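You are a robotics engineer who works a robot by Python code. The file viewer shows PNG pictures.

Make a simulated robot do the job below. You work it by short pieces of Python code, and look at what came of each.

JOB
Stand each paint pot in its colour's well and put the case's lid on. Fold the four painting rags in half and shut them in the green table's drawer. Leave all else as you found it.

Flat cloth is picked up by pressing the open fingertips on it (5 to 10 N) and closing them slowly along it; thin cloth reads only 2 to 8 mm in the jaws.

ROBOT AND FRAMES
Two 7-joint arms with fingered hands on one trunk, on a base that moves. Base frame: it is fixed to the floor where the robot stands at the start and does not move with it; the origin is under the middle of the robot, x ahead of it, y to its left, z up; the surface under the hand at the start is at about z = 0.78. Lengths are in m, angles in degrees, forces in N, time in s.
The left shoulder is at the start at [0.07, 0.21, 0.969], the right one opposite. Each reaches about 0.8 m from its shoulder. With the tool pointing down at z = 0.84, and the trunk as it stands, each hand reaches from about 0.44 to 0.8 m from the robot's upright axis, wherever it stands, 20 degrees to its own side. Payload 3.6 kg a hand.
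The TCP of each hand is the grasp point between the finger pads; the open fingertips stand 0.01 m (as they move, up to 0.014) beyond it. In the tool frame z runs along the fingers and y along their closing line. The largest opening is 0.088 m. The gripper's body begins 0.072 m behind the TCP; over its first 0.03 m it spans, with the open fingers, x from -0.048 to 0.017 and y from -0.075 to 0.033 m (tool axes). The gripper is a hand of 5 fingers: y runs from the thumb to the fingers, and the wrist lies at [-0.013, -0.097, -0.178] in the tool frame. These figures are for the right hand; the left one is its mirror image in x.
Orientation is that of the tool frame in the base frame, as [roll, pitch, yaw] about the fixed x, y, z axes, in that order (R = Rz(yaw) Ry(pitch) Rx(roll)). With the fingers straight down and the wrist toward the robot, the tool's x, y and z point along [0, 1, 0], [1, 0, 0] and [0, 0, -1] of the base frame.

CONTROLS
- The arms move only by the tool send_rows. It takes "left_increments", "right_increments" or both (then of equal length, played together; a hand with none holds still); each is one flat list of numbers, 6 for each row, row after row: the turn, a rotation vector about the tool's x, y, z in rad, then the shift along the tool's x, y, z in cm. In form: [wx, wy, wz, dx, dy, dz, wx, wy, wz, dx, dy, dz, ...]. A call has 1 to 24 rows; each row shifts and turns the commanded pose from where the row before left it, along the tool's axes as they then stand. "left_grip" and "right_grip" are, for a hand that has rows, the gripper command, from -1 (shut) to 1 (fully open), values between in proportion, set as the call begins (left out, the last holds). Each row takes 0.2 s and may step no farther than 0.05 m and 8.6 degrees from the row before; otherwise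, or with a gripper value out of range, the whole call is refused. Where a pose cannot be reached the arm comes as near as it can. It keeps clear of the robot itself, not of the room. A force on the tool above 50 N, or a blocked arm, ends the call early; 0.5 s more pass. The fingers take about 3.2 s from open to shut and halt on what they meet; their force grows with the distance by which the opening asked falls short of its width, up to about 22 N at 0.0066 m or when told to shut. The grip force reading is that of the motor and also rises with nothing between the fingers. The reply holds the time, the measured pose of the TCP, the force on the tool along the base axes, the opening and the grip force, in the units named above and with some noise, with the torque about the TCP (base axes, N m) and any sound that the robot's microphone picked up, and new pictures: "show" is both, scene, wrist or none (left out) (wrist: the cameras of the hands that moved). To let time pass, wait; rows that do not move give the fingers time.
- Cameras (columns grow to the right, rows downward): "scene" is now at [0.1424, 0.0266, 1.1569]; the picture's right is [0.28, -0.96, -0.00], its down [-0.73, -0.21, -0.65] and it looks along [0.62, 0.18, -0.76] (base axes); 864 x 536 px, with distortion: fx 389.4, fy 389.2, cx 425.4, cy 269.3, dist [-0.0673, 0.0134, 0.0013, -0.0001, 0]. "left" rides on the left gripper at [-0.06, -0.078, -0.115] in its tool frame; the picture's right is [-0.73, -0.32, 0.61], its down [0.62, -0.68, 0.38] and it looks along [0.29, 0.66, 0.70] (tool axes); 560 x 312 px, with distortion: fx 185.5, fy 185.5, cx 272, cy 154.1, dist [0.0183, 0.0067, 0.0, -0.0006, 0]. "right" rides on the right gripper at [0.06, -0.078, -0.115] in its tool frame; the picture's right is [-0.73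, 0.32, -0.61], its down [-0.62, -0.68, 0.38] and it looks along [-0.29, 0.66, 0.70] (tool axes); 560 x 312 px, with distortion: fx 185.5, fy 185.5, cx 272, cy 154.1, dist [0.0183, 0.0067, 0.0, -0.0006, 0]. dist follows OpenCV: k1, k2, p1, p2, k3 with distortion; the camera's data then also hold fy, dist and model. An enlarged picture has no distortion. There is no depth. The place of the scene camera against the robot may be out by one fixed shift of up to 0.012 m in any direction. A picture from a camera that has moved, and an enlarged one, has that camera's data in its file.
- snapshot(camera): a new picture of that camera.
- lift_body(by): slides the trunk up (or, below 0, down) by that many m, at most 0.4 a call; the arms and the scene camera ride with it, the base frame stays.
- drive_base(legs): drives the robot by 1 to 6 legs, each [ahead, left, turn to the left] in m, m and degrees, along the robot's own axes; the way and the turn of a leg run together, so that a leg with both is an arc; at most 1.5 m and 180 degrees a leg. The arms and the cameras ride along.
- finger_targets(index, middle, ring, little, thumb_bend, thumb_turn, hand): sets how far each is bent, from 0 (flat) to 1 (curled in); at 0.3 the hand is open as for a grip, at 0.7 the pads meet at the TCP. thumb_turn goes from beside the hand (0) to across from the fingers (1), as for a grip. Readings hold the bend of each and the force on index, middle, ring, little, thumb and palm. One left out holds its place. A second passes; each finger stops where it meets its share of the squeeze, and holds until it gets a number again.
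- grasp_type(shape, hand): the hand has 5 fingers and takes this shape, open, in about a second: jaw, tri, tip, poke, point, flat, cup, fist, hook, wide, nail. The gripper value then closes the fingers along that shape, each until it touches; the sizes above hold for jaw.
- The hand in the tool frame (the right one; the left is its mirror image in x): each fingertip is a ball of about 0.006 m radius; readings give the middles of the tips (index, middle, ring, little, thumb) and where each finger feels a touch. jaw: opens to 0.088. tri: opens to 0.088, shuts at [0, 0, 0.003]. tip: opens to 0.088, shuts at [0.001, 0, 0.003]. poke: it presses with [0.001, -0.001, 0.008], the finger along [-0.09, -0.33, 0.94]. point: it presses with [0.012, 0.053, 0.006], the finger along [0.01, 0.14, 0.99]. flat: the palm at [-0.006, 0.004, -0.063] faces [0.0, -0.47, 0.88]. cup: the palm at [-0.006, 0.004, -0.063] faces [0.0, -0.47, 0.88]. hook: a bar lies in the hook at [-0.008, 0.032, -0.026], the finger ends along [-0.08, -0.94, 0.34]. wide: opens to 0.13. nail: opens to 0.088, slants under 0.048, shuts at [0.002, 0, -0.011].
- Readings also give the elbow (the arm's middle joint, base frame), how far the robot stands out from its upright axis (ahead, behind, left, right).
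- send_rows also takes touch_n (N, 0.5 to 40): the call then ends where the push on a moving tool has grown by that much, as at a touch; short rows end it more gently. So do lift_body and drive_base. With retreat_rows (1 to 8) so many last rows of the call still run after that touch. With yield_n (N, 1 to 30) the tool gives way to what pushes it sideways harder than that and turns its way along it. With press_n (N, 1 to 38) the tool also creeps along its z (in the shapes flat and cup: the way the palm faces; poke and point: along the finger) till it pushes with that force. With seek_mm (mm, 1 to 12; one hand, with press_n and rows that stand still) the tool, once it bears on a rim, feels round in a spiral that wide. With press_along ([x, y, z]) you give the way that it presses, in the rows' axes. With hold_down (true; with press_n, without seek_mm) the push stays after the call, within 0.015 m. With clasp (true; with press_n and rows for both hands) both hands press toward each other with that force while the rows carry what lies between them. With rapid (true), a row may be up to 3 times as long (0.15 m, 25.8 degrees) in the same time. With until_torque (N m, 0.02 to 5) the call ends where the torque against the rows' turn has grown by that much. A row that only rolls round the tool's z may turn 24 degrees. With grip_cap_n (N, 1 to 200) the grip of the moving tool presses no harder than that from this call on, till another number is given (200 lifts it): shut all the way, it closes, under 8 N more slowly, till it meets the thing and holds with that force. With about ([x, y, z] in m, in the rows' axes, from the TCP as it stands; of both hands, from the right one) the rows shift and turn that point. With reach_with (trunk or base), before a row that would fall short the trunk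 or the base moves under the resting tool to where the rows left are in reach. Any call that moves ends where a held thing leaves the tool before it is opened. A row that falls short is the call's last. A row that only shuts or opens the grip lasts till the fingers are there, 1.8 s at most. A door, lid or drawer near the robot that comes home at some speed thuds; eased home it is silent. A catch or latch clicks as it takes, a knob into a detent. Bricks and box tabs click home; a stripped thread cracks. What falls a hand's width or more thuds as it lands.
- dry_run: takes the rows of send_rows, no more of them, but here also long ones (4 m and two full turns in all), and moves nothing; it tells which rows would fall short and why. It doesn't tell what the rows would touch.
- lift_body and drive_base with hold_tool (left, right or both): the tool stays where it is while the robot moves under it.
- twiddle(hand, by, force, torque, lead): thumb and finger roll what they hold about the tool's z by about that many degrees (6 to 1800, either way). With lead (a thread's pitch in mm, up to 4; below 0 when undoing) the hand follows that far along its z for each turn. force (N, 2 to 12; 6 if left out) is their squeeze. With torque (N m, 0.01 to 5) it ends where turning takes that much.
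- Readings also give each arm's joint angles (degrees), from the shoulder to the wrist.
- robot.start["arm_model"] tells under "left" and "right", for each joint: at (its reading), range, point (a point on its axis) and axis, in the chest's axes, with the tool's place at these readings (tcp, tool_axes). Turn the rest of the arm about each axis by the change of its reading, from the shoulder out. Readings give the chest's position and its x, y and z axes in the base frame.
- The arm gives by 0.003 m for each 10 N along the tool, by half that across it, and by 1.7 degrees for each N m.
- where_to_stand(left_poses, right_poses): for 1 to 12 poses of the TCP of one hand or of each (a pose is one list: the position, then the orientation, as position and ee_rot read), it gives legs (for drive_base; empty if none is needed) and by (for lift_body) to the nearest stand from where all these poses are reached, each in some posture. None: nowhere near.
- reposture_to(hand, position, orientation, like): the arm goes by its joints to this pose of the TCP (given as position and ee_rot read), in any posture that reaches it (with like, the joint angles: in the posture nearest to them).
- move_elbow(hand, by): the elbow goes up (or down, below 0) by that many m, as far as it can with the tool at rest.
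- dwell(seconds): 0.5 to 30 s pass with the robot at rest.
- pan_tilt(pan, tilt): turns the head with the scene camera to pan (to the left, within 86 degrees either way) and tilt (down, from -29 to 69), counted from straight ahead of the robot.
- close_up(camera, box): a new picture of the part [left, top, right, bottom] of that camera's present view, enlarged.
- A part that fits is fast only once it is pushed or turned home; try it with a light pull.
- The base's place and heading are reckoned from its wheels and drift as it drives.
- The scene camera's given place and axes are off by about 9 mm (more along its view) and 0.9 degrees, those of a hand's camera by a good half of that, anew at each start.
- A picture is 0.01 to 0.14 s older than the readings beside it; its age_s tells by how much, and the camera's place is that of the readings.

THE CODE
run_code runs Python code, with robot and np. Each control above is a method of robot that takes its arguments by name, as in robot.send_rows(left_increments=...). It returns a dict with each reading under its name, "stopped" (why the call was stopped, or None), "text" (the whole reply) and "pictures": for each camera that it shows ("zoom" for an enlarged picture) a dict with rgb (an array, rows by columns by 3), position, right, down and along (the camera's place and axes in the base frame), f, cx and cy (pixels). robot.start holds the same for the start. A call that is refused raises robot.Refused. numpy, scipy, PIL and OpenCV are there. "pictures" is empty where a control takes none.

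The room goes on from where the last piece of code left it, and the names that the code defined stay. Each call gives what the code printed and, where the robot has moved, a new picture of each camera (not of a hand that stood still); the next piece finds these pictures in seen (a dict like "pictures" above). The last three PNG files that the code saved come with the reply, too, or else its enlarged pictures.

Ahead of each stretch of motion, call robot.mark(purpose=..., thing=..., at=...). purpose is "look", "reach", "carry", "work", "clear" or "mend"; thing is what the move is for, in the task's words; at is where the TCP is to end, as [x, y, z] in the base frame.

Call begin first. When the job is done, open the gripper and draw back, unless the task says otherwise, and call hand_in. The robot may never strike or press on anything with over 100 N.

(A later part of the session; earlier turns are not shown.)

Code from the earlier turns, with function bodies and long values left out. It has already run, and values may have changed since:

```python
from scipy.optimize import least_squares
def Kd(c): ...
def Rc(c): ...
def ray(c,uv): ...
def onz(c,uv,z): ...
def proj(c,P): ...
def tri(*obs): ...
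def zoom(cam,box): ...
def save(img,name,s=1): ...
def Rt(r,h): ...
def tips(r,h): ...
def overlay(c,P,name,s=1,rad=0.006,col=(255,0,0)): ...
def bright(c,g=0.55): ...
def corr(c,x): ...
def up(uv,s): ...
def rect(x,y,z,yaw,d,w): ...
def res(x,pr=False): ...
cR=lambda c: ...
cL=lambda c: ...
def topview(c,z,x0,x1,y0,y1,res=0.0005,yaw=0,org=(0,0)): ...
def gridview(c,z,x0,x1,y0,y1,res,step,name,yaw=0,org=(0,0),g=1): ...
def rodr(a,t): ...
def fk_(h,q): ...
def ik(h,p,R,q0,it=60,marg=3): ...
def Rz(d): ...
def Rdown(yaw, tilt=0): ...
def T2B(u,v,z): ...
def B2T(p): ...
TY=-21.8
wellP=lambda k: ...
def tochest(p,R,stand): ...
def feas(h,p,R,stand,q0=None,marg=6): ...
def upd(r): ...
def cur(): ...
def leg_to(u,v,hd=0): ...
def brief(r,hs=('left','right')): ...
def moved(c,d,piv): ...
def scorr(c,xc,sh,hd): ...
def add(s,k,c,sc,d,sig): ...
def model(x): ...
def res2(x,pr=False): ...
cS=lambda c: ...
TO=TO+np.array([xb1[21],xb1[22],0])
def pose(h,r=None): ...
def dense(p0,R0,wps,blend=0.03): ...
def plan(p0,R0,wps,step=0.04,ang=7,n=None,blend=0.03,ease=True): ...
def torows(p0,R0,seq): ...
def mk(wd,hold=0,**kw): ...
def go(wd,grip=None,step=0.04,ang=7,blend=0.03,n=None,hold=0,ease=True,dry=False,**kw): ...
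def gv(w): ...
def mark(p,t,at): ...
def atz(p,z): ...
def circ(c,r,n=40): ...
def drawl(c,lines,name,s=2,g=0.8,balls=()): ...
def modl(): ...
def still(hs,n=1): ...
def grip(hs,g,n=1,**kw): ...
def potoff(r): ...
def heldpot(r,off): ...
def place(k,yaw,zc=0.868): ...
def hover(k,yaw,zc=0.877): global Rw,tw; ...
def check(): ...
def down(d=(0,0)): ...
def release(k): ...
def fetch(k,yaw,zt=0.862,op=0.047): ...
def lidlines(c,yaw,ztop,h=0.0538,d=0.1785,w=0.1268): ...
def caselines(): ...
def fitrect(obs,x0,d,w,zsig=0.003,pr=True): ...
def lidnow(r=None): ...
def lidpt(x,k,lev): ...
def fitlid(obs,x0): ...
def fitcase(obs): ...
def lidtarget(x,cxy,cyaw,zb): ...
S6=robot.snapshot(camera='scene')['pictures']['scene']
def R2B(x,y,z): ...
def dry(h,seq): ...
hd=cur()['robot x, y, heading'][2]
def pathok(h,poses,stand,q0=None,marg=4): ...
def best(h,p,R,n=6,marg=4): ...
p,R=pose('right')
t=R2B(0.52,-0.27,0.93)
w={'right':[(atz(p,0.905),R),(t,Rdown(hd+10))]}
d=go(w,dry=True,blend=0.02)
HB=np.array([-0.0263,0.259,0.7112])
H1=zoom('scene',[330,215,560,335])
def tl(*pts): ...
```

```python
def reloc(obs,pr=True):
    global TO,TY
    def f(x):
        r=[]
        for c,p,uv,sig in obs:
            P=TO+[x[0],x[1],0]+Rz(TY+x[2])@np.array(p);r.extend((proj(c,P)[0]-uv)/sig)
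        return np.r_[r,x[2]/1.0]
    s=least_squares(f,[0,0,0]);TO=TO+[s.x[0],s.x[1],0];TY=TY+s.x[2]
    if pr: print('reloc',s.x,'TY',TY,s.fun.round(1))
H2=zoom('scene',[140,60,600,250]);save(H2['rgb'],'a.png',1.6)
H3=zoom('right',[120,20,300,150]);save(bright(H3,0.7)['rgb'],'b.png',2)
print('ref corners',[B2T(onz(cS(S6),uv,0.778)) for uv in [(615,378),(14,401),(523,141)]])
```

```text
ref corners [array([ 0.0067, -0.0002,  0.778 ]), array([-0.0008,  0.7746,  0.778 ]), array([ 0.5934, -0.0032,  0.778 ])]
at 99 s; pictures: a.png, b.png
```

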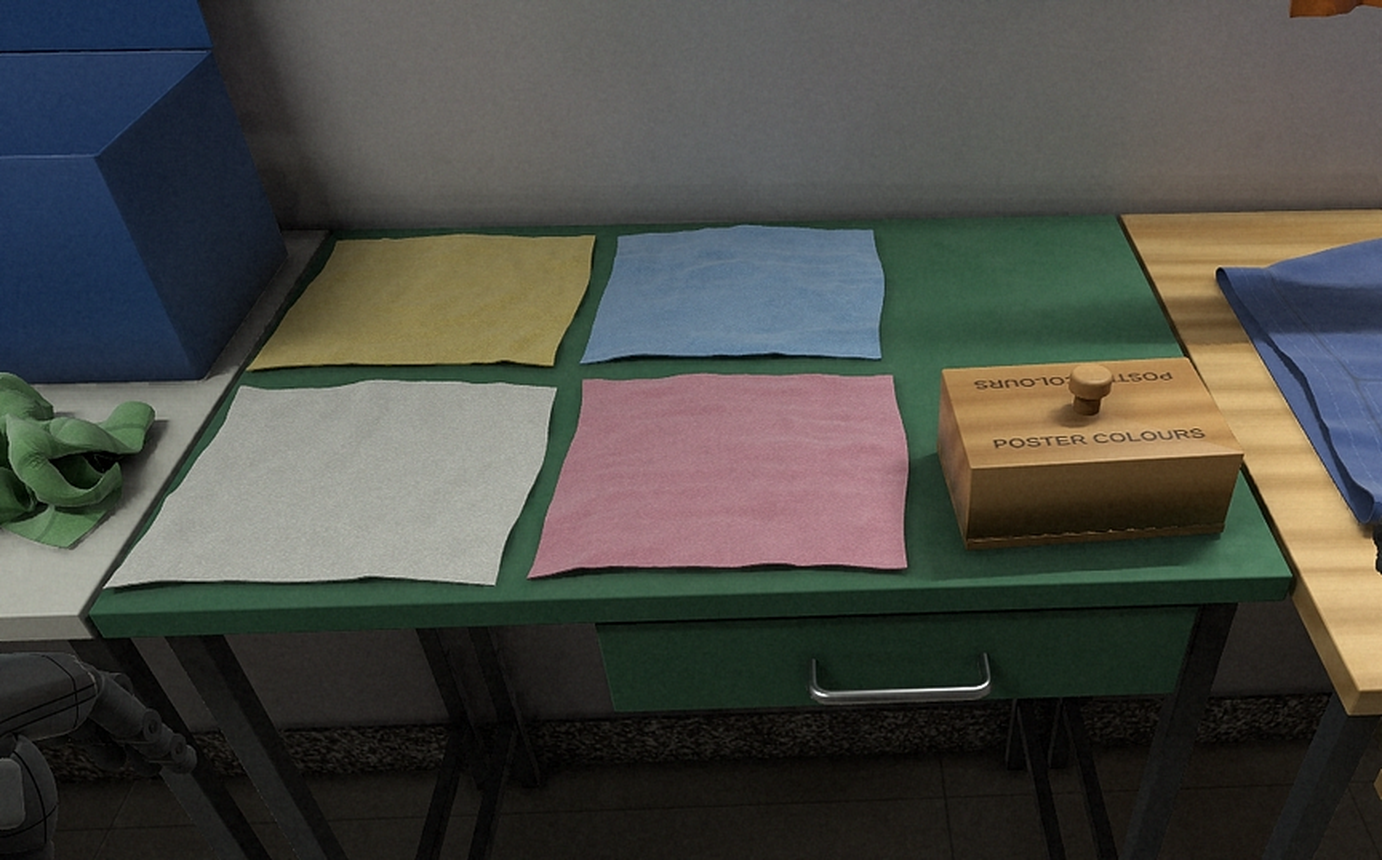

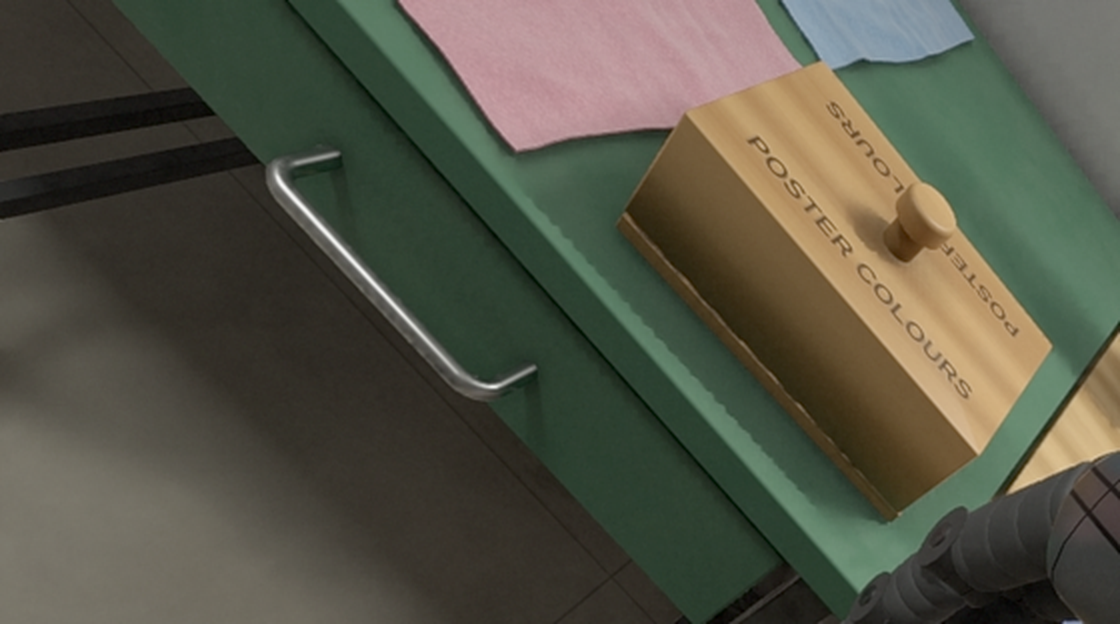

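```python
LM={'cFR':(0.0055,0.0,0.778),'cFL':(0.0,0.7746,0.778),'cBR':(0.5934,-0.003,0.778),'hl':(-0.0263,0.319,0.711),'hr':(-0.0263,0.199,0.711),'rl':(0.008,0.319,0.711),'rr':(0.008,0.199,0.711)}
reloc([(cS(H2),LM['cFR'],up((1291,576),1.6),1.5),(cS(H2),LM['cFL'],up((90,615),1.6),1.5),(cS(H1),LM['hl'],up((435,222),1.5),3),(cS(H1),LM['hr'],up((781,210),1.5),3),
 (cR(H3),LM['hl'],up((268,174),2),1.5),(cR(H3),LM['hr'],up((477,395),2),1.5),(cR(H3),LM['rl'],up((337,157),2),1.5),(cR(H3),LM['rr'],up((533,372),2),1.5)])
bb=onz(cS(H2),up((198,378),1.6),0.778);o,v_=ray(cS(H2),up((98,155),1.6));s_=((bb-o)[:2]@v_[:2])/(v_[:2]@v_[:2]);print('box FR bottom',B2T(bb),'top',B2T(o+s_*v_),'BR bottom',B2T(onz(cS(H2),up((286,255),1.6),0.778)))
TH=22;Rh=Rdown(TY,TH);g=T2B(-0.0263,0.246,0.711)+Rh@np.array([0,0,0.005])
mark('reach',"green table's drawer",g)
pre=g-Rh[:,2]*0.05-Rz(TY)@[0.004,0,0]
p,R=pose('left');seq=plan(p,R,[(pre,Rh)],n=8)+[(g,Rh)]+[(g-Rz(TY)@[d_,0,0],Rdown(TY,TH-8*min(1,d_/0.2))) for d_ in np.arange(0.03,0.31,0.03)]
print(dry('left',seq))
```

```text
reloc [ 0.011  -0.0077  0.2328] TY -21.567161680469333 [ 0.1 -1.1  1.9  0.5  1.  -1.   0.2 -1.  -0.7 -0.8 -0.1  0.9 -0.8 -0.3 -1.1 -0.6  0.2]
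box FR bottom [0.3027 0.8133 0.778 ] top [0.3043 0.8104 0.9457] BR bottom [0.5357 0.8104 0.778 ]
every row is in reach
left fingertips at the last pose, as now bent (base frame): [[0.31, 0.205, 0.717], [0.316, 0.217, 0.716], [0.32, 0.23, 0.719], [0.32, 0.245, 0.734], [0.222, 0.245, 0.694]]
at 99 s; pictures: scene
```

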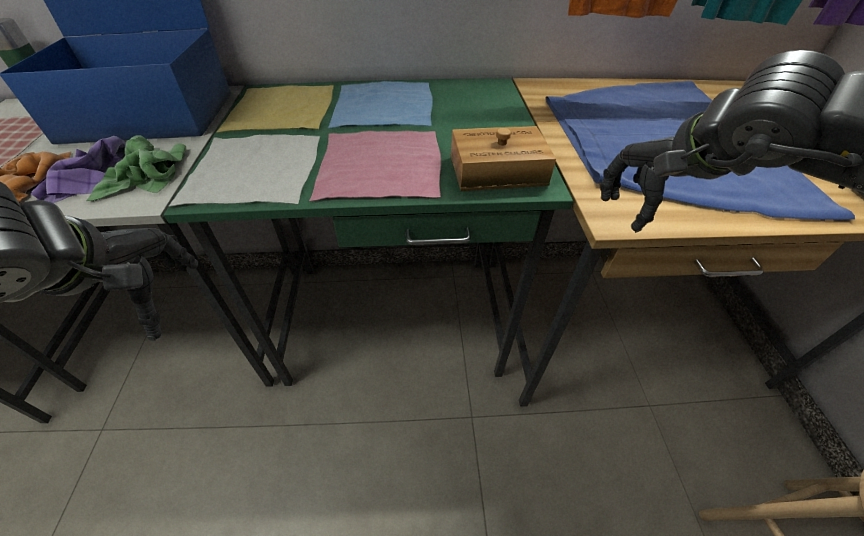

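```python
r=go({'left':[(pre,Rh)]},grip=gv(0.026),step=0.038,hold=1);brief(r,['left']);print(r['left_fingertips'])
hline=lambda D=0:[tl((0.008-D,0.319,0.711),(-0.0263-D,0.319,0.711),(-0.0263-D,0.199,0.711),(0.008-D,0.199,0.711)),tl((0.003,0.5,0.778),(0.005,0.1,0.778))]
I1=zoom('left',[160,50,440,260]);drawl(cL(I1),hline(),'a.png',2.4,g=0.6,balls=tips(r,'left'))
I2=zoom('scene',[350,170,520,290]);drawl(cS(I2),hline(),'b.png',1.4,g=0.6,balls=tips(r,'left'))
I3=zoom('right',[100,0,300,150]);drawl(cR(I3),hline(),'c.png',2.4,g=0.6,balls=tips(r,'left'))
```

```text
t 102.9 stopped None base [-0.0768, 0.4376, -22.3] chest [-0.0743, 0.4323, 1.0495]
  left T [-0.0473  0.2456  0.7527] rot [158.2, 0.0, 68.2] F [-0.5, -0.8, 0.1] w 0.0244 g 0.1 ff [0.0, 0.0, 0.0, 0.0, 0.1, 0.1] q [73.5, 2.2, -96.7, 63.2, 16.3, -60.7, 89.0]
[[-0.0047, 0.0191, 0.0045], [0.0084, 0.0191, 0.0027], [0.0233, 0.0187, -0.0001], [0.0353, 0.0209, -0.0097], [0.0002, -0.019, 0.0028]]
at 103 s; pictures: scene, left, a.png, b.png, c.png
```

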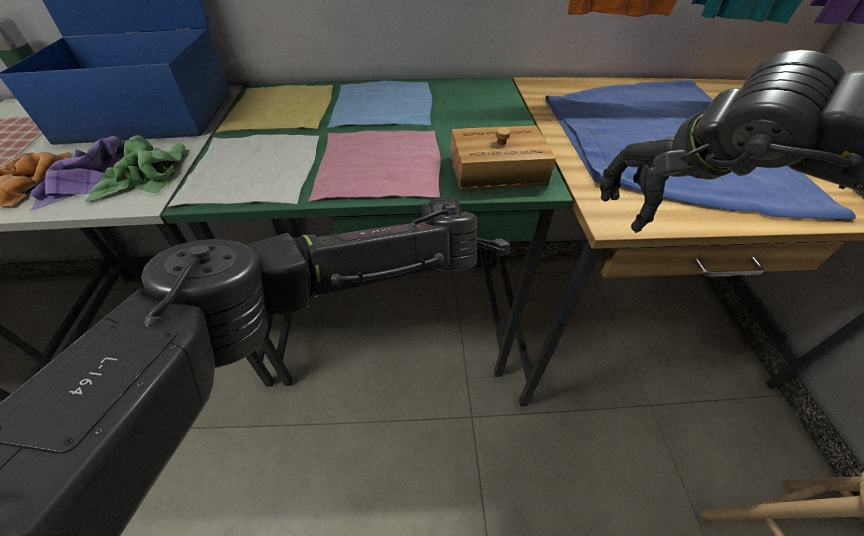

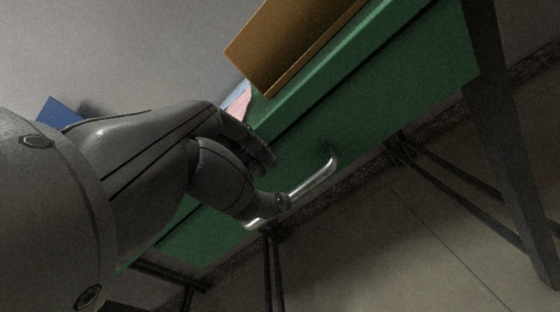

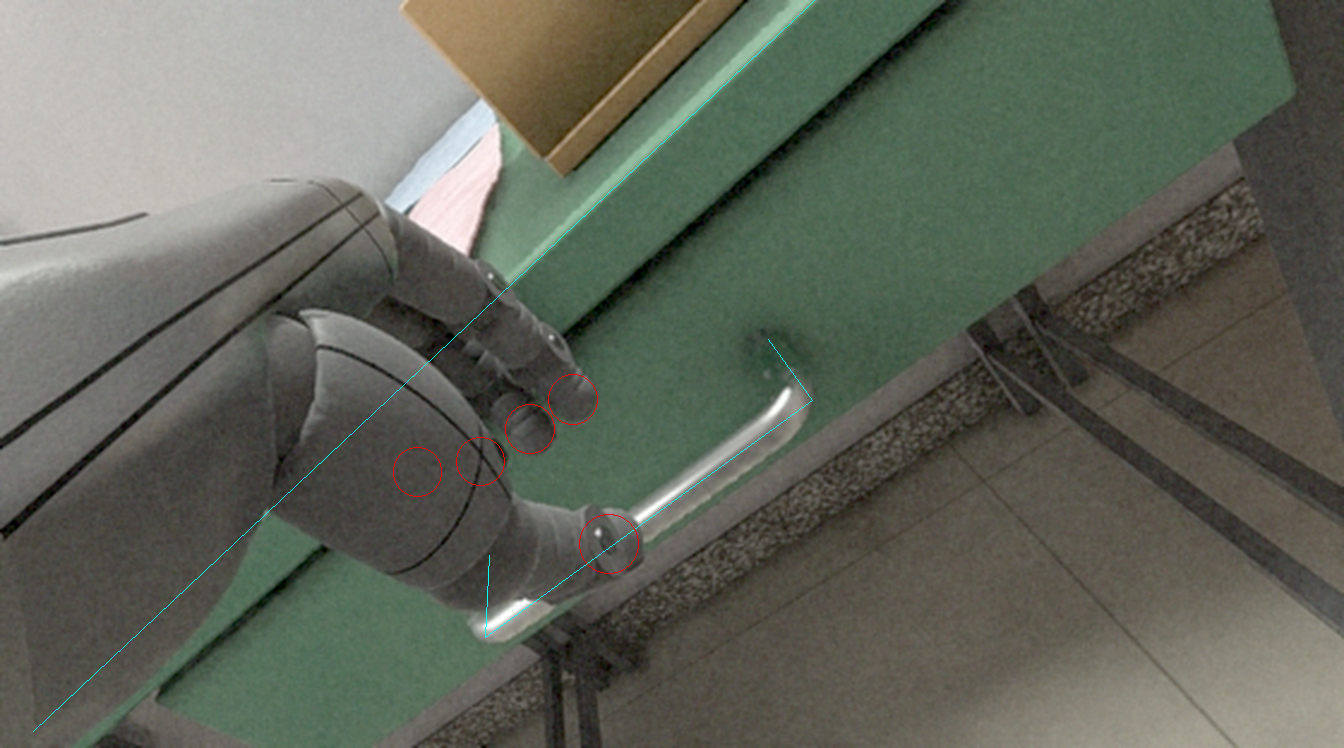

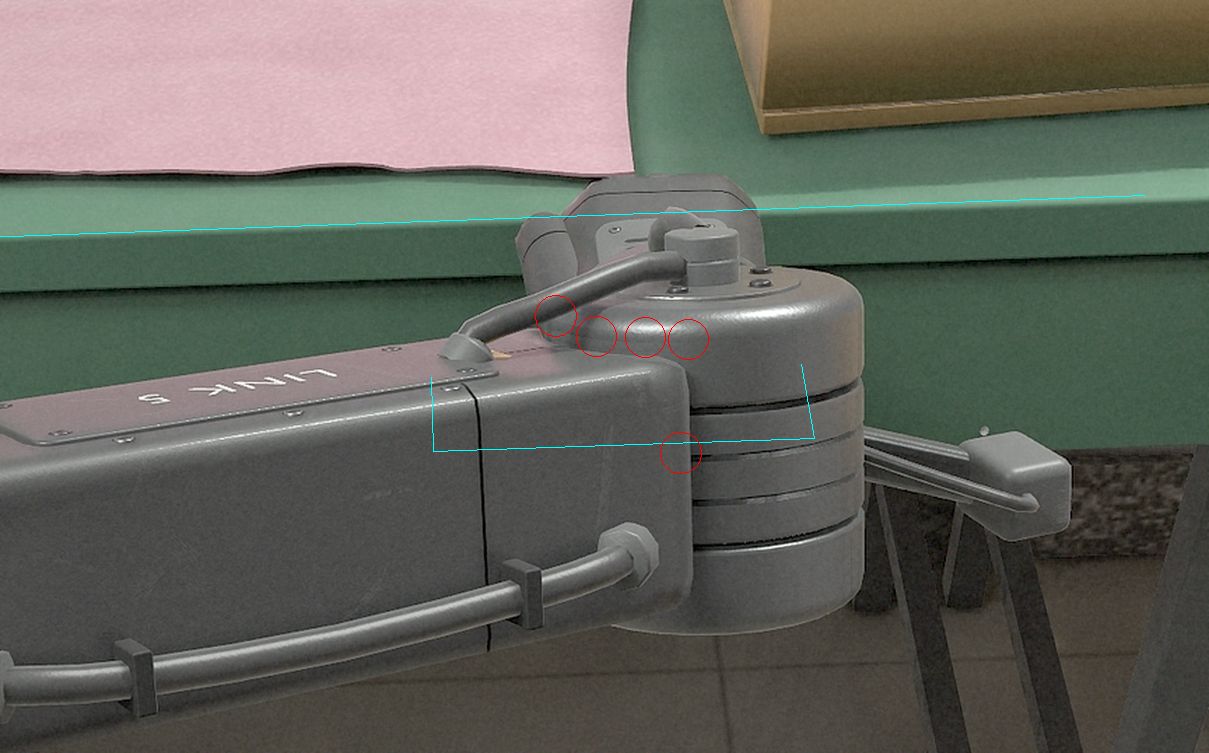

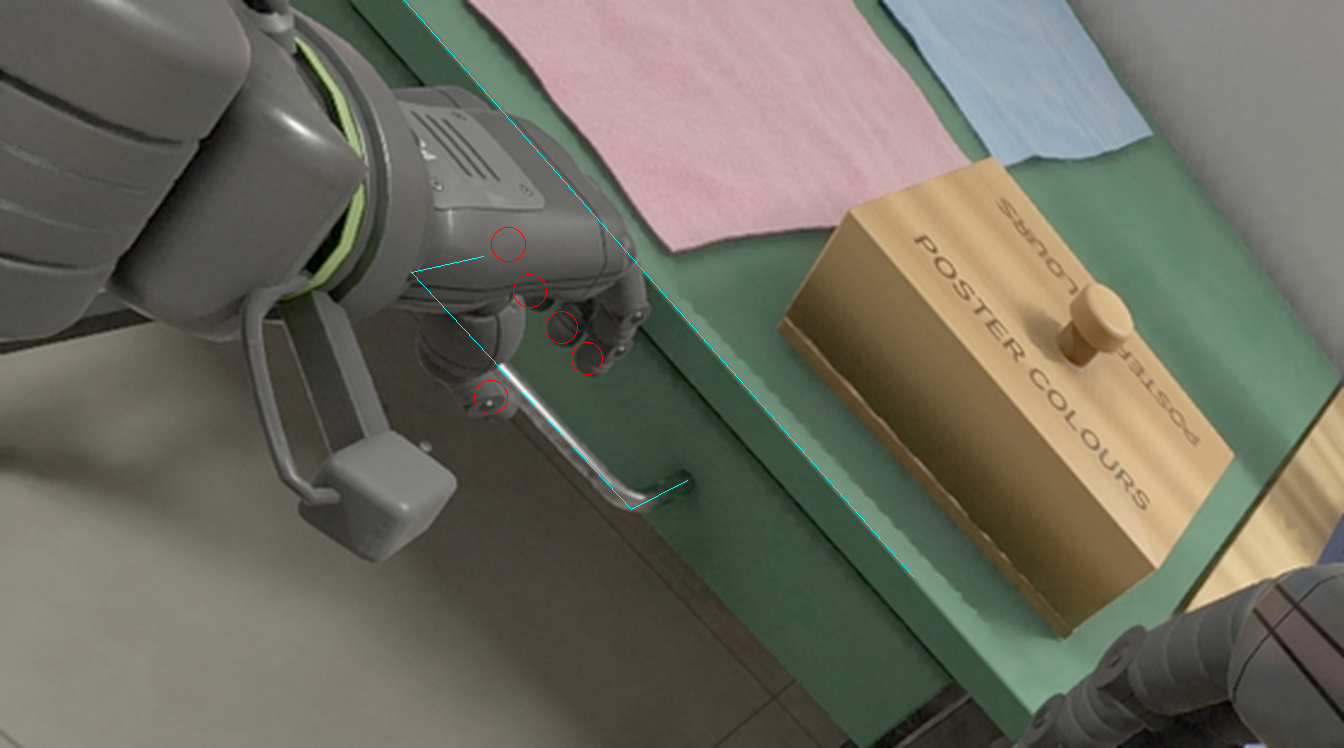

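```python
r=go({'left':[(g,Rh)]},step=0.012,touch_n=6);brief(r,['left'])
assert not r['stopped']
r=grip(['left'],-1);brief(r,['left']);print(r['left_fingertips'],r.get('left_touch'))
I3=zoom('right',[130,20,280,130]);save(bright(I3,0.6)['rgb'],'c.png',2)
```

```text
STOPPED stopped in row 5 (left hand): the force on the tool changed by as much as was asked; the commanded pose now lies on the row's line, as far along as the tool got
t 105.3 stopped stopped in row 5 (left hand): the force on the tool changed by as much as was asked; the commanded pose now lies on the row's line, as far along as the tool got base [-0.0768, 0.4376, -22.3] chest [-0.0747, 0.4323, 1.0494]
  left T [-0.0324  0.2456  0.7197] rot [157.4, 0.0, 68.7] F [-4.8, 0.5, -0.9] w 0.0241 g 0.1 ff [0.0, 4.1, 0.1, 0.1, 0.0, 0.0] q [69.6, -2.1, -96.8, 51.9, 12.5, -54.4, 90.1]
Traceback (most recent call last):
  File "code47", line 3, in <module>
    assert not r['stopped']
           ^^^^^^^^^^^^^^^^
AssertionError
at 105 s; pictures: scene, left
```

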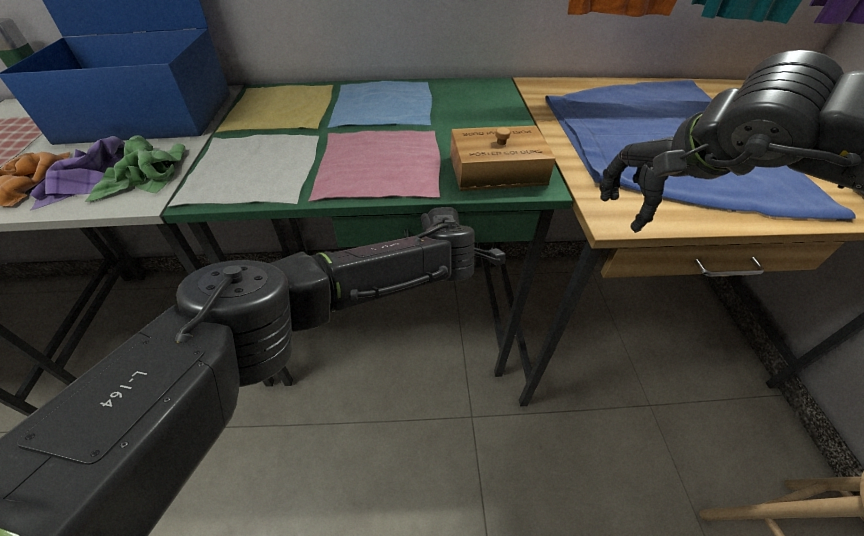

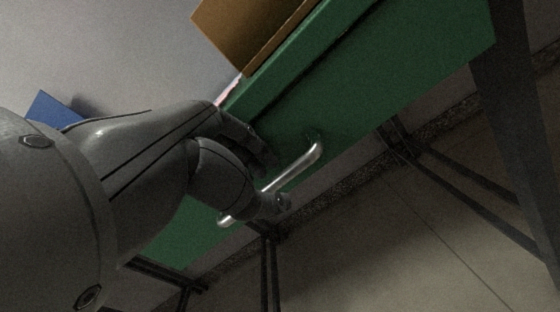

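```python
r=cur();print(r['left_fingertips'],r.get('left_touch'));p,R=pose('left')
for t_ in r['left_touch']:
    if t_ is not None: print(B2T(p+R@np.array(t_)))
print([B2T(a) for a in tips(r,'left')])
I3=zoom('right',[130,20,280,130]);drawl(cR(I3),hline(),'c.png',2.4,g=0.55,balls=tips(r,'left'))
I1=zoom('left',[190,90,360,240]);drawl(cL(I1),hline(),'a.png',2.4,g=0.55,balls=tips(r,'left'))
```

```text
[[-0.0047, 0.0191, 0.0045], [0.0088, 0.017, 0.0031], [0.0233, 0.0187, -0.0001], [0.0353, 0.0209, -0.0097], [0.0002, -0.019, 0.0028]] [None, [0.0094, 0.0474, -0.0248], None, None, None]
[0.0017 0.2551 0.7608]
[array([-0.0131,  0.2409,  0.7229]), array([-0.0156,  0.2544,  0.7234]), array([-0.0153,  0.2689,  0.727 ]), array([-0.017 ,  0.2809,  0.7367]), array([-0.0489,  0.2457,  0.7098])]
at 105 s; pictures: c.png, a.png
```

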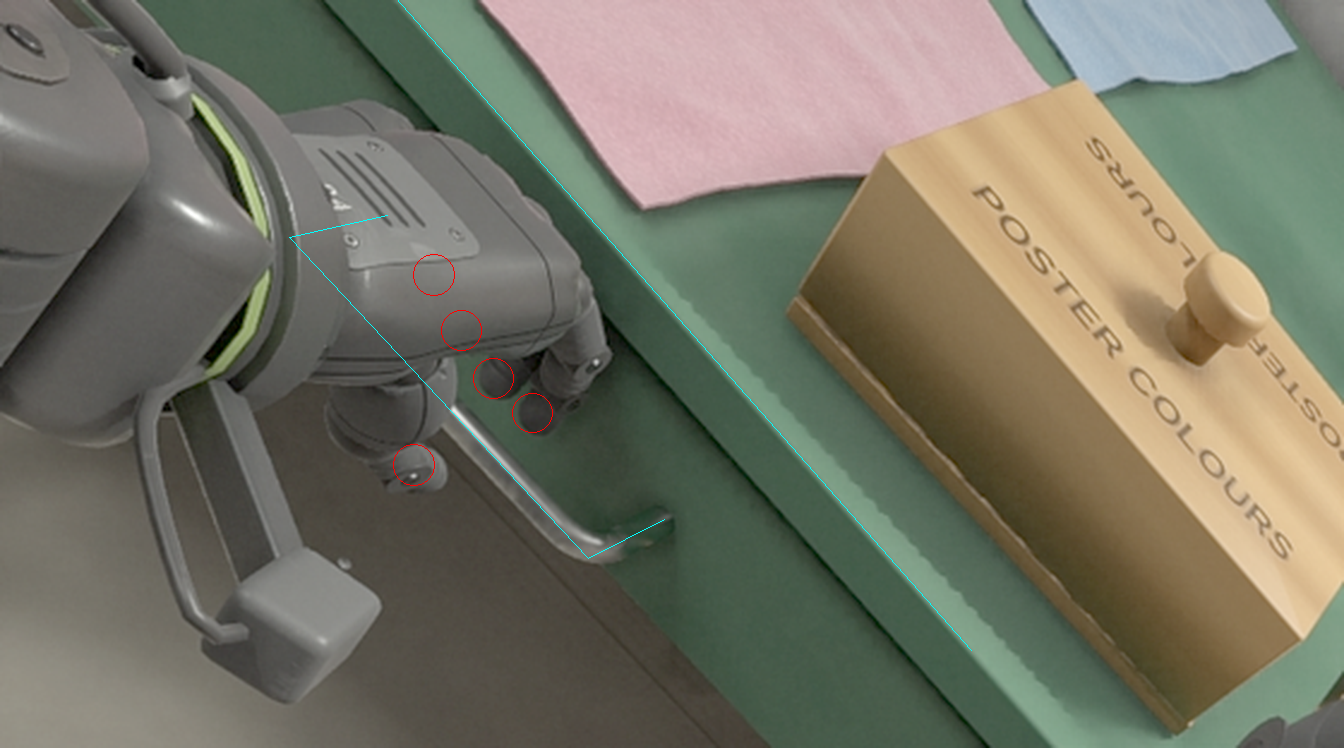

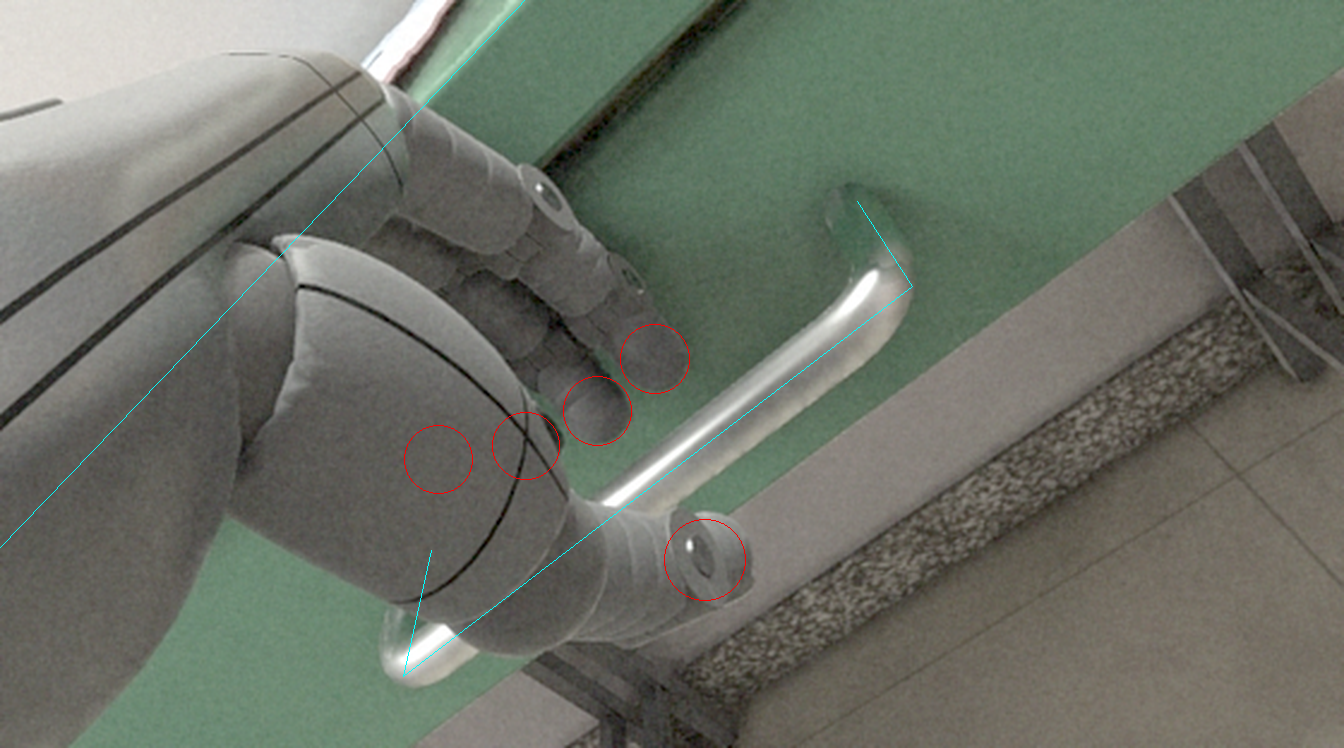

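```python
TH=35;Rh=Rdown(TY,TH);bar=T2B(-0.0263,0.246,0.711);g=bar+Rh@np.array([0,-0.005,0.004])
p,R=pose('left');tipm=p+R@np.array([0,0.019,0.003])
Rm=Rdown(TY,31);mid=tipm+Rz(TY)@[-0.001,0,-0.001]-Rm@np.array([0,0.019,0.003])
def pullseq(g,D0,D1,n):
    out=[]
    for d_ in np.linspace(D0,D1,n+1)[1:]:
        Q=Rdown(TY,TH-(TH-14)*np.clip((d_-0.04)/0.2,0,1));out.append((bar-Rz(TY)@[d_,0,0]+Q@(Rh.T@(g-bar)),Q))
    return out
seq=plan(p,R,[(mid,Rm,0.003),(g,Rh)],n=4)+pullseq(g,0,0.30,12);d=dry('left',seq);print(d)
assert d.startswith('every')
mark('reach',"green table's drawer",g)
r=go({'left':[(mid,Rm,0.003),(g,Rh)]},step=0.006,ang=4,touch_n=7);brief(r,['left']);print([B2T(a) for a in tips(r,'left')],r.get('left_touch'))
I1=zoom('left',[190,90,360,240]);drawl(cL(I1),hline(),'a.png',2.4,g=0.55,balls=tips(r,'left'))
```

```text
every row is in reach
left fingertips at the last pose, as now bent (base frame): [[0.279, 0.218, 0.71], [0.283, 0.232, 0.71], [0.289, 0.244, 0.714], [0.293, 0.257, 0.724], [0.247, 0.236, 0.702]]
t 106.8 stopped None base [-0.0767, 0.4376, -22.3] chest [-0.0744, 0.4322, 1.0497]
  left T [-0.0269  0.2469  0.7058] rot [145.6, 0.0, 68.4] F [-0.8, -1.4, 0.1] w 0.0246 g 0.1 ff [0.1, 0.0, 0.0, 0.1, 0.0, 0.0] q [62.2, -2.8, -93.7, 49.1, -11.4, -53.8, 101.0]
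[array([-0.0086,  0.2422,  0.7129]), array([-0.0097,  0.2564,  0.7139]), array([-0.0116,  0.2702,  0.7164]), array([-0.0152,  0.2822,  0.7256]), array([-0.041 ,  0.2471,  0.6928])] None
at 107 s; pictures: scene, left, a.png
```

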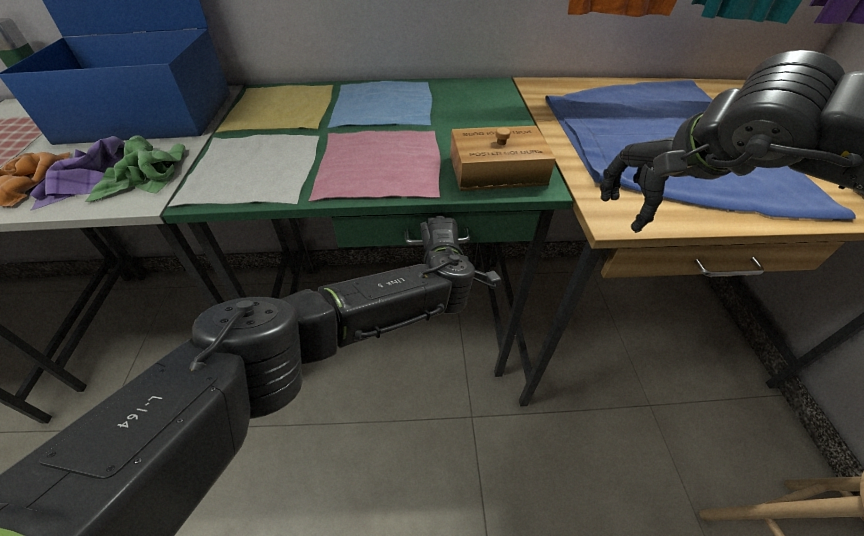

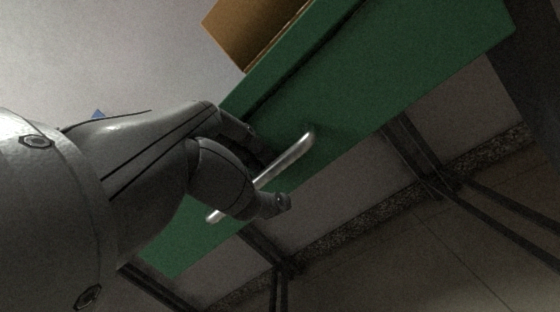

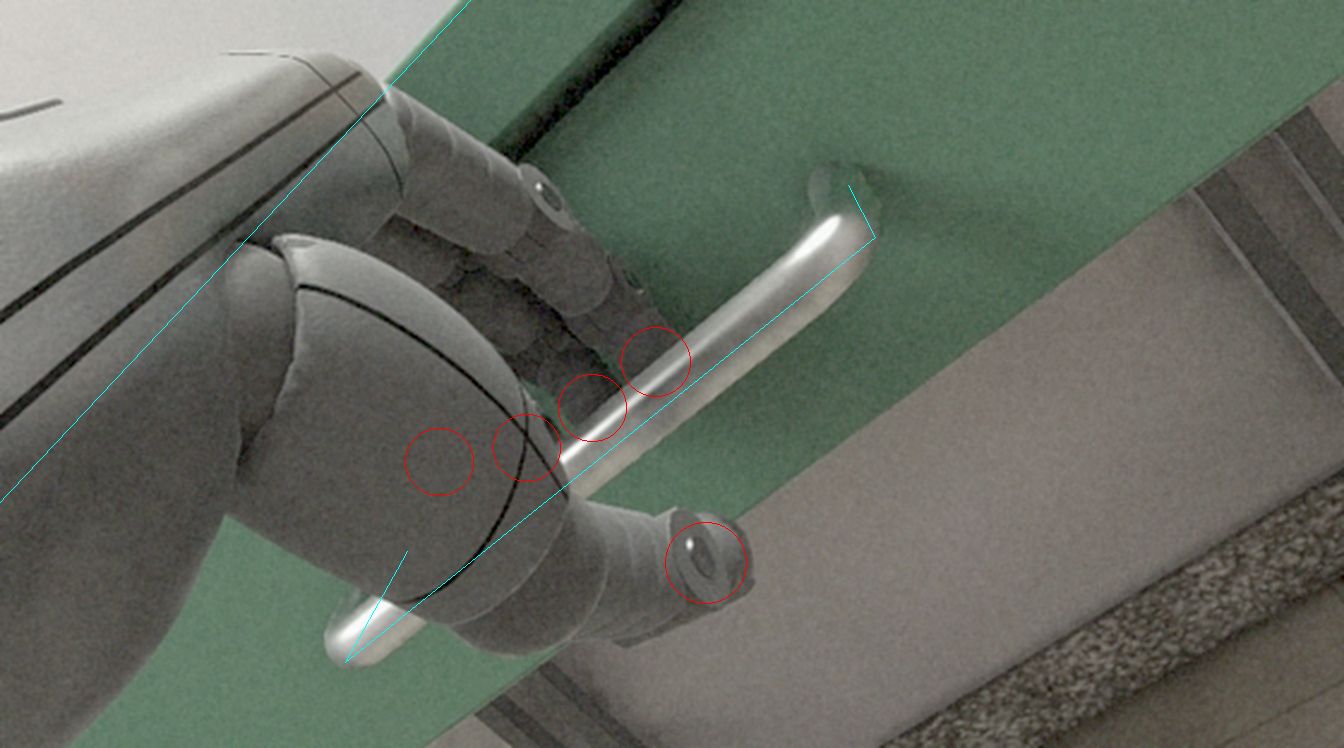

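```python
r=grip(['left'],-1);brief(r,['left']);print(r['left_fingertips'],r.get('left_touch'))
p,R=pose('left');U=Rz(TY)@np.array([1.,0,0]);V=Rz(TY)@np.array([0,1.,0])
print(dry('left',[(p-U*d_,R) for d_ in np.arange(0.02,0.321,0.02)]))
```

```text
t 108.3 stopped None base [-0.0767, 0.4376, -22.3] chest [-0.0727, 0.4317, 1.0496]
  left T [-0.0247  0.2479  0.704 ] rot [145.7, -0.1, 68.4] F [4.7, -4.2, -0.1] w 0.0 g 21.6 ff [13.9, 3.3, 1.8, 3.3, 17.8, 0.0] q [62.2, -2.9, -93.8, 48.6, -11.4, -53.4, 101.0]
[[-0.0082, 0.0049, 0.0023], [0.0089, 0.0025, 0.0011], [0.0226, 0.0064, -0.0004], [0.0353, 0.0107, -0.0101], [-0.0009, -0.0014, 0.0015]] [[-0.0079, 0.0054, -0.0051], [0.008, 0.0043, -0.0031], [0.0226, 0.005, -0.0055], [0.0366, 0.0069, -0.0098], [-0.0008, -0.0013, -0.0066]]
every row is in reach
left fingertips at the last pose, as now bent (base frame): [[0.249, 0.227, 0.706], [0.252, 0.244, 0.706], [0.26, 0.256, 0.709], [0.262, 0.269, 0.719], [0.245, 0.236, 0.703]]
at 108 s; pictures: scene, left
```

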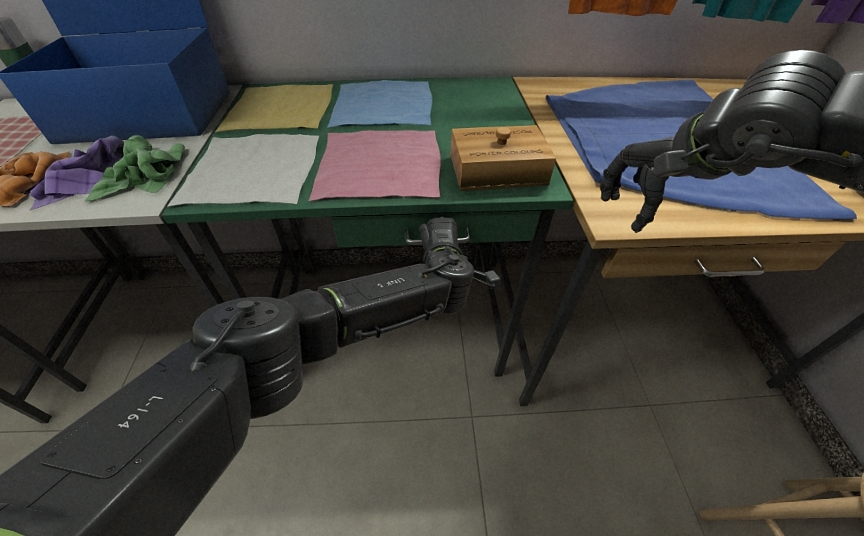

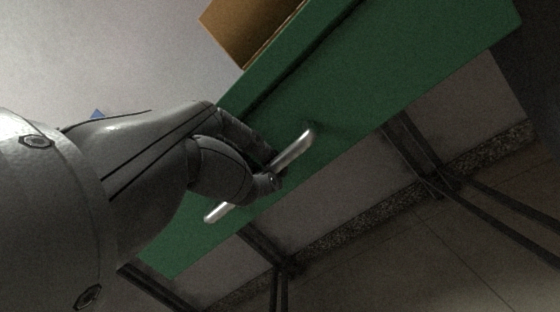

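```python
p0=p.copy();mark('work',"green table's drawer",p0-U*0.27)
ds=np.cumsum([0.004,0.008,0.012]+[0.016]*10+[0.012,0.008])
r=upd(robot.send_rows(left_increments=torows(p,R,[(p-U*d_,R) for d_ in ds]),yield_n=8));brief(r,['left']);print(ds[-1],r['left_fingertips'],r['text'].splitlines()[-2:])
```

```text
t 111.9 stopped None base [-0.0767, 0.4376, -22.3] chest [-0.0734, 0.4316, 1.0497]
  left T [-0.2275  0.2473  0.7035] rot [145.7, -0.2, 68.2] F [7.6, -6.7, -0.3] w 0.0 g 22.1 ff [15.8, 5.0, 2.4, 4.3, 20.8, 0.0] q [31.8, 10.2, -77.1, 98.9, -37.0, -81.7, 80.8]
0.20400000000000007 [[-0.0056, 0.0063, 0.0038], [0.0092, 0.0016, 0.0022], [0.0226, 0.0064, -0.0004], [0.0356, 0.0114, -0.0104], [0.0, -0.001, 0.0]] ['chest axes: [[0.9245, -0.381, -0.0042], [0.3811, 0.9246, 0.0017], [0.0032, -0.0032, 1.0]]', 'head pan, tilt: [-2.9, 47.0]']
at 112 s; pictures: scene, left
```

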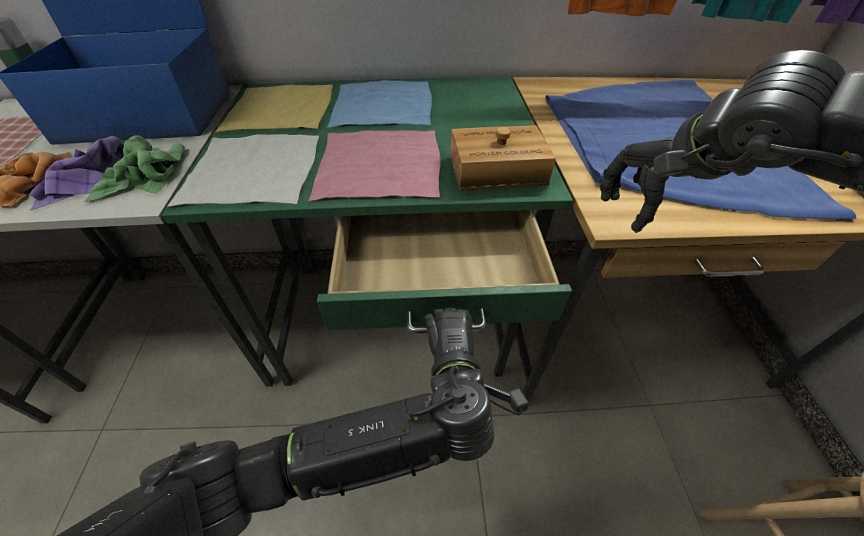

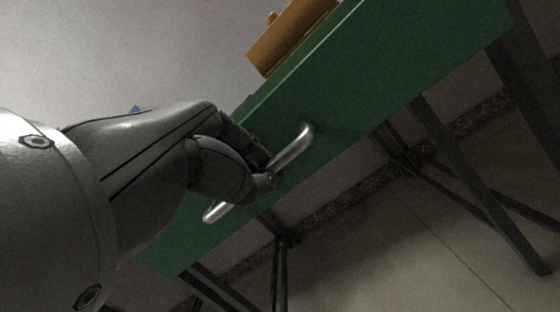

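```python
J1=zoom('scene',[300,190,590,345]);save(bright(J1,0.7)['rgb'],'a.png',1.5)
p,R=pose('left');barT=np.array([0,0.001,-0.008]);barp=p+R@barT
for te in (35,28,22):
    seq=[]
    for k,d_ in enumerate(np.linspace(0,0.08,9)[1:]):
        Q=Rdown(TY,34.3+(te-34.3)*(k+1)/8);seq.append((barp-U*d_-Q@barT,Q))
    print(te,dry('left',seq).splitlines()[0][:250])
```

```text
35 every row is in reach
28 every row is in reach
22 every row is in reach
at 112 s; pictures: scene, a.png
```

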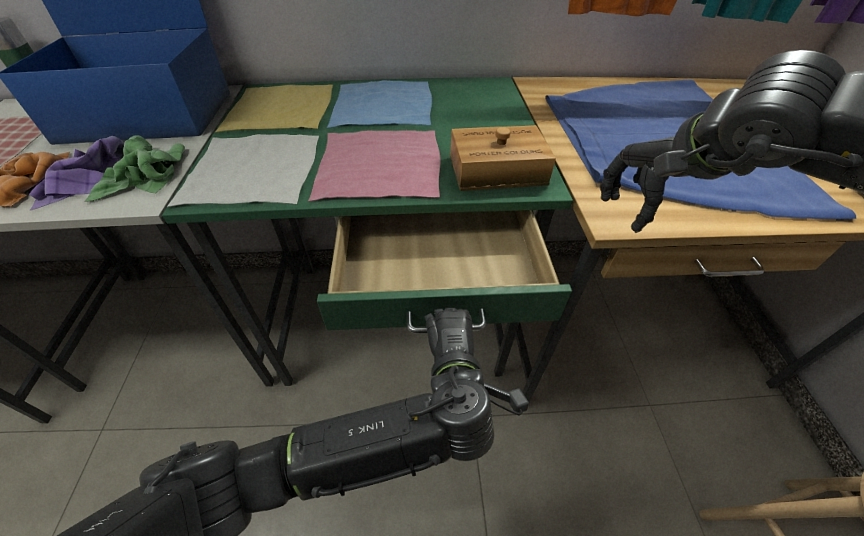

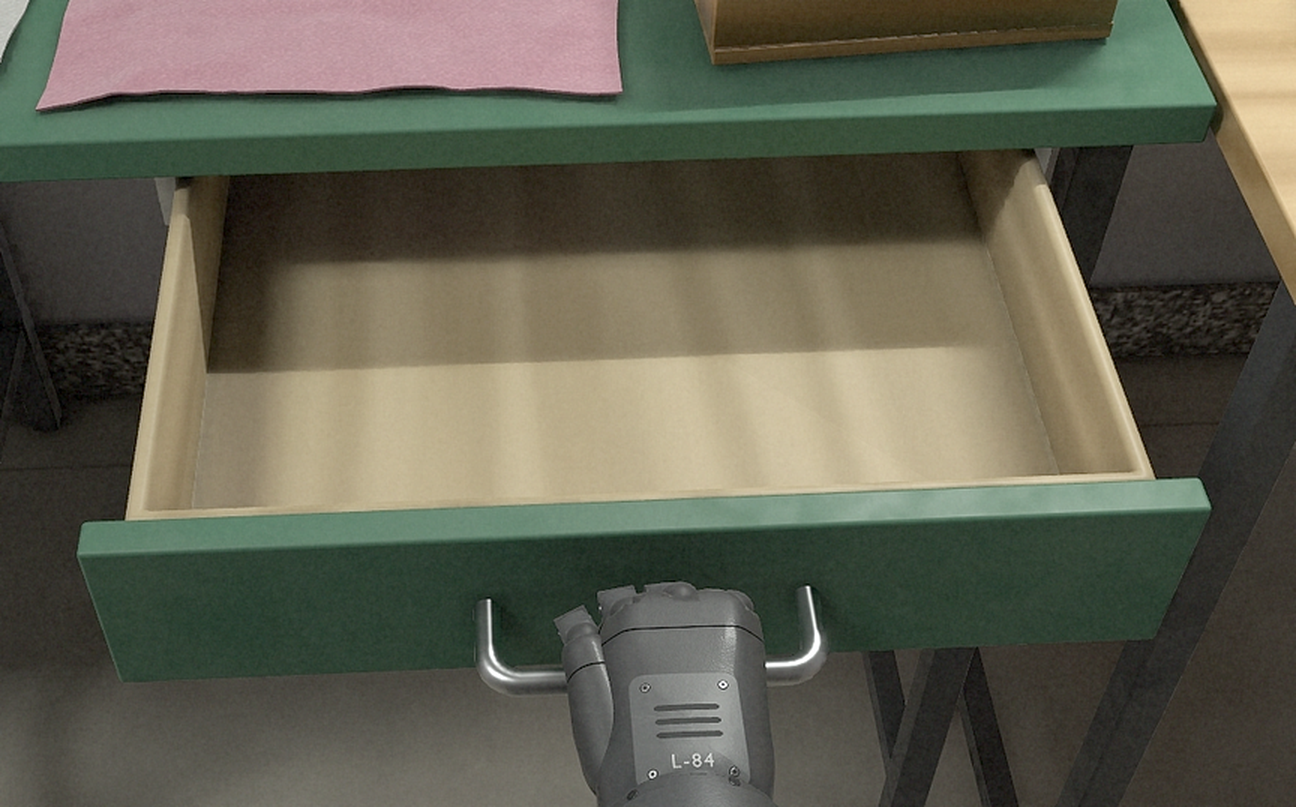

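```python
c=cS(J1);f=lambda uv,z:B2T(onz(c,up(uv,1.5),z))
for z in (0.74,0.748): print(z,'panel top',f((78,556),z),f((1211,506),z),f((85,522),z),'wall in',f((143,509),z),f((1136,470),z),f((191,178),z),f((1019,151),z))
for z in (0.675,0.68,0.685): print(z,'floor',f((192,505),z),f((229,178),z),f((1060,472),z),f((958,153),z))
print('panel bottom',f((120,682),0.671),'roots',f((486,603),0.711),f((807,590),0.711))
ds=np.linspace(0,0.075,7)[1:]
r=upd(robot.send_rows(left_increments=torows(p,R,[(p-U*d_,R) for d_ in ds]),yield_n=8,touch_n=15));brief(r,['left']);print(r['text'].splitlines()[-1:])
```

```text
0.74 panel top [-0.1871  0.4667  0.74  ] [-0.1853  0.0493  0.74  ] [-0.1714  0.4663  0.74  ] wall in [-0.1663  0.4456  0.74  ] [-0.1666  0.0724  0.74  ] [0.0219 0.4452 0.74  ] [0.0212 0.0736 0.74  ]
0.748 panel top [-0.1932  0.4642  0.748 ] [-0.1915  0.0535  0.748 ] [-0.1778  0.4638  0.748 ] wall in [-0.1728  0.4434  0.748 ] [-0.1731  0.0762  0.748 ] [0.0123 0.443  0.748 ] [0.0117 0.0774 0.748 ]
0.675 floor [-0.1123  0.4428  0.675 ] [0.0983 0.4436 0.675 ] [-0.1132  0.074   0.675 ] [0.0986 0.0741 0.675 ]
0.68 floor [-0.1164  0.4416  0.68  ] [0.0923 0.4424 0.68  ] [-0.1173  0.0761  0.68  ] [0.0927 0.0762 0.68  ]
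0.685 floor [-0.1205  0.4405  0.685 ] [0.0864 0.4412 0.685 ] [-0.1213  0.0782  0.685 ] [0.0867 0.0783 0.685 ]
panel bottom [-0.1964  0.4636  0.671 ] roots [-0.1947  0.3198  0.711 ] [-0.1949  0.1986  0.711 ]
t 115.6 stopped None base [-0.0767, 0.4376, -22.3] chest [-0.0739, 0.4319, 1.0497]
  left T [-0.3026  0.2473  0.7032] rot [145.6, -0.2, 68.3] F [7.6, -6.0, -0.5] w 0.0 g 22.2 ff [16.1, 4.8, 2.3, 4.4, 20.9, 0.0] q [14.4, 8.8, -71.9, 108.2, -51.7, -81.7, 72.3]
['head pan, tilt: [-2.9, 47.0]']
at 116 s; pictures: scene, left
```

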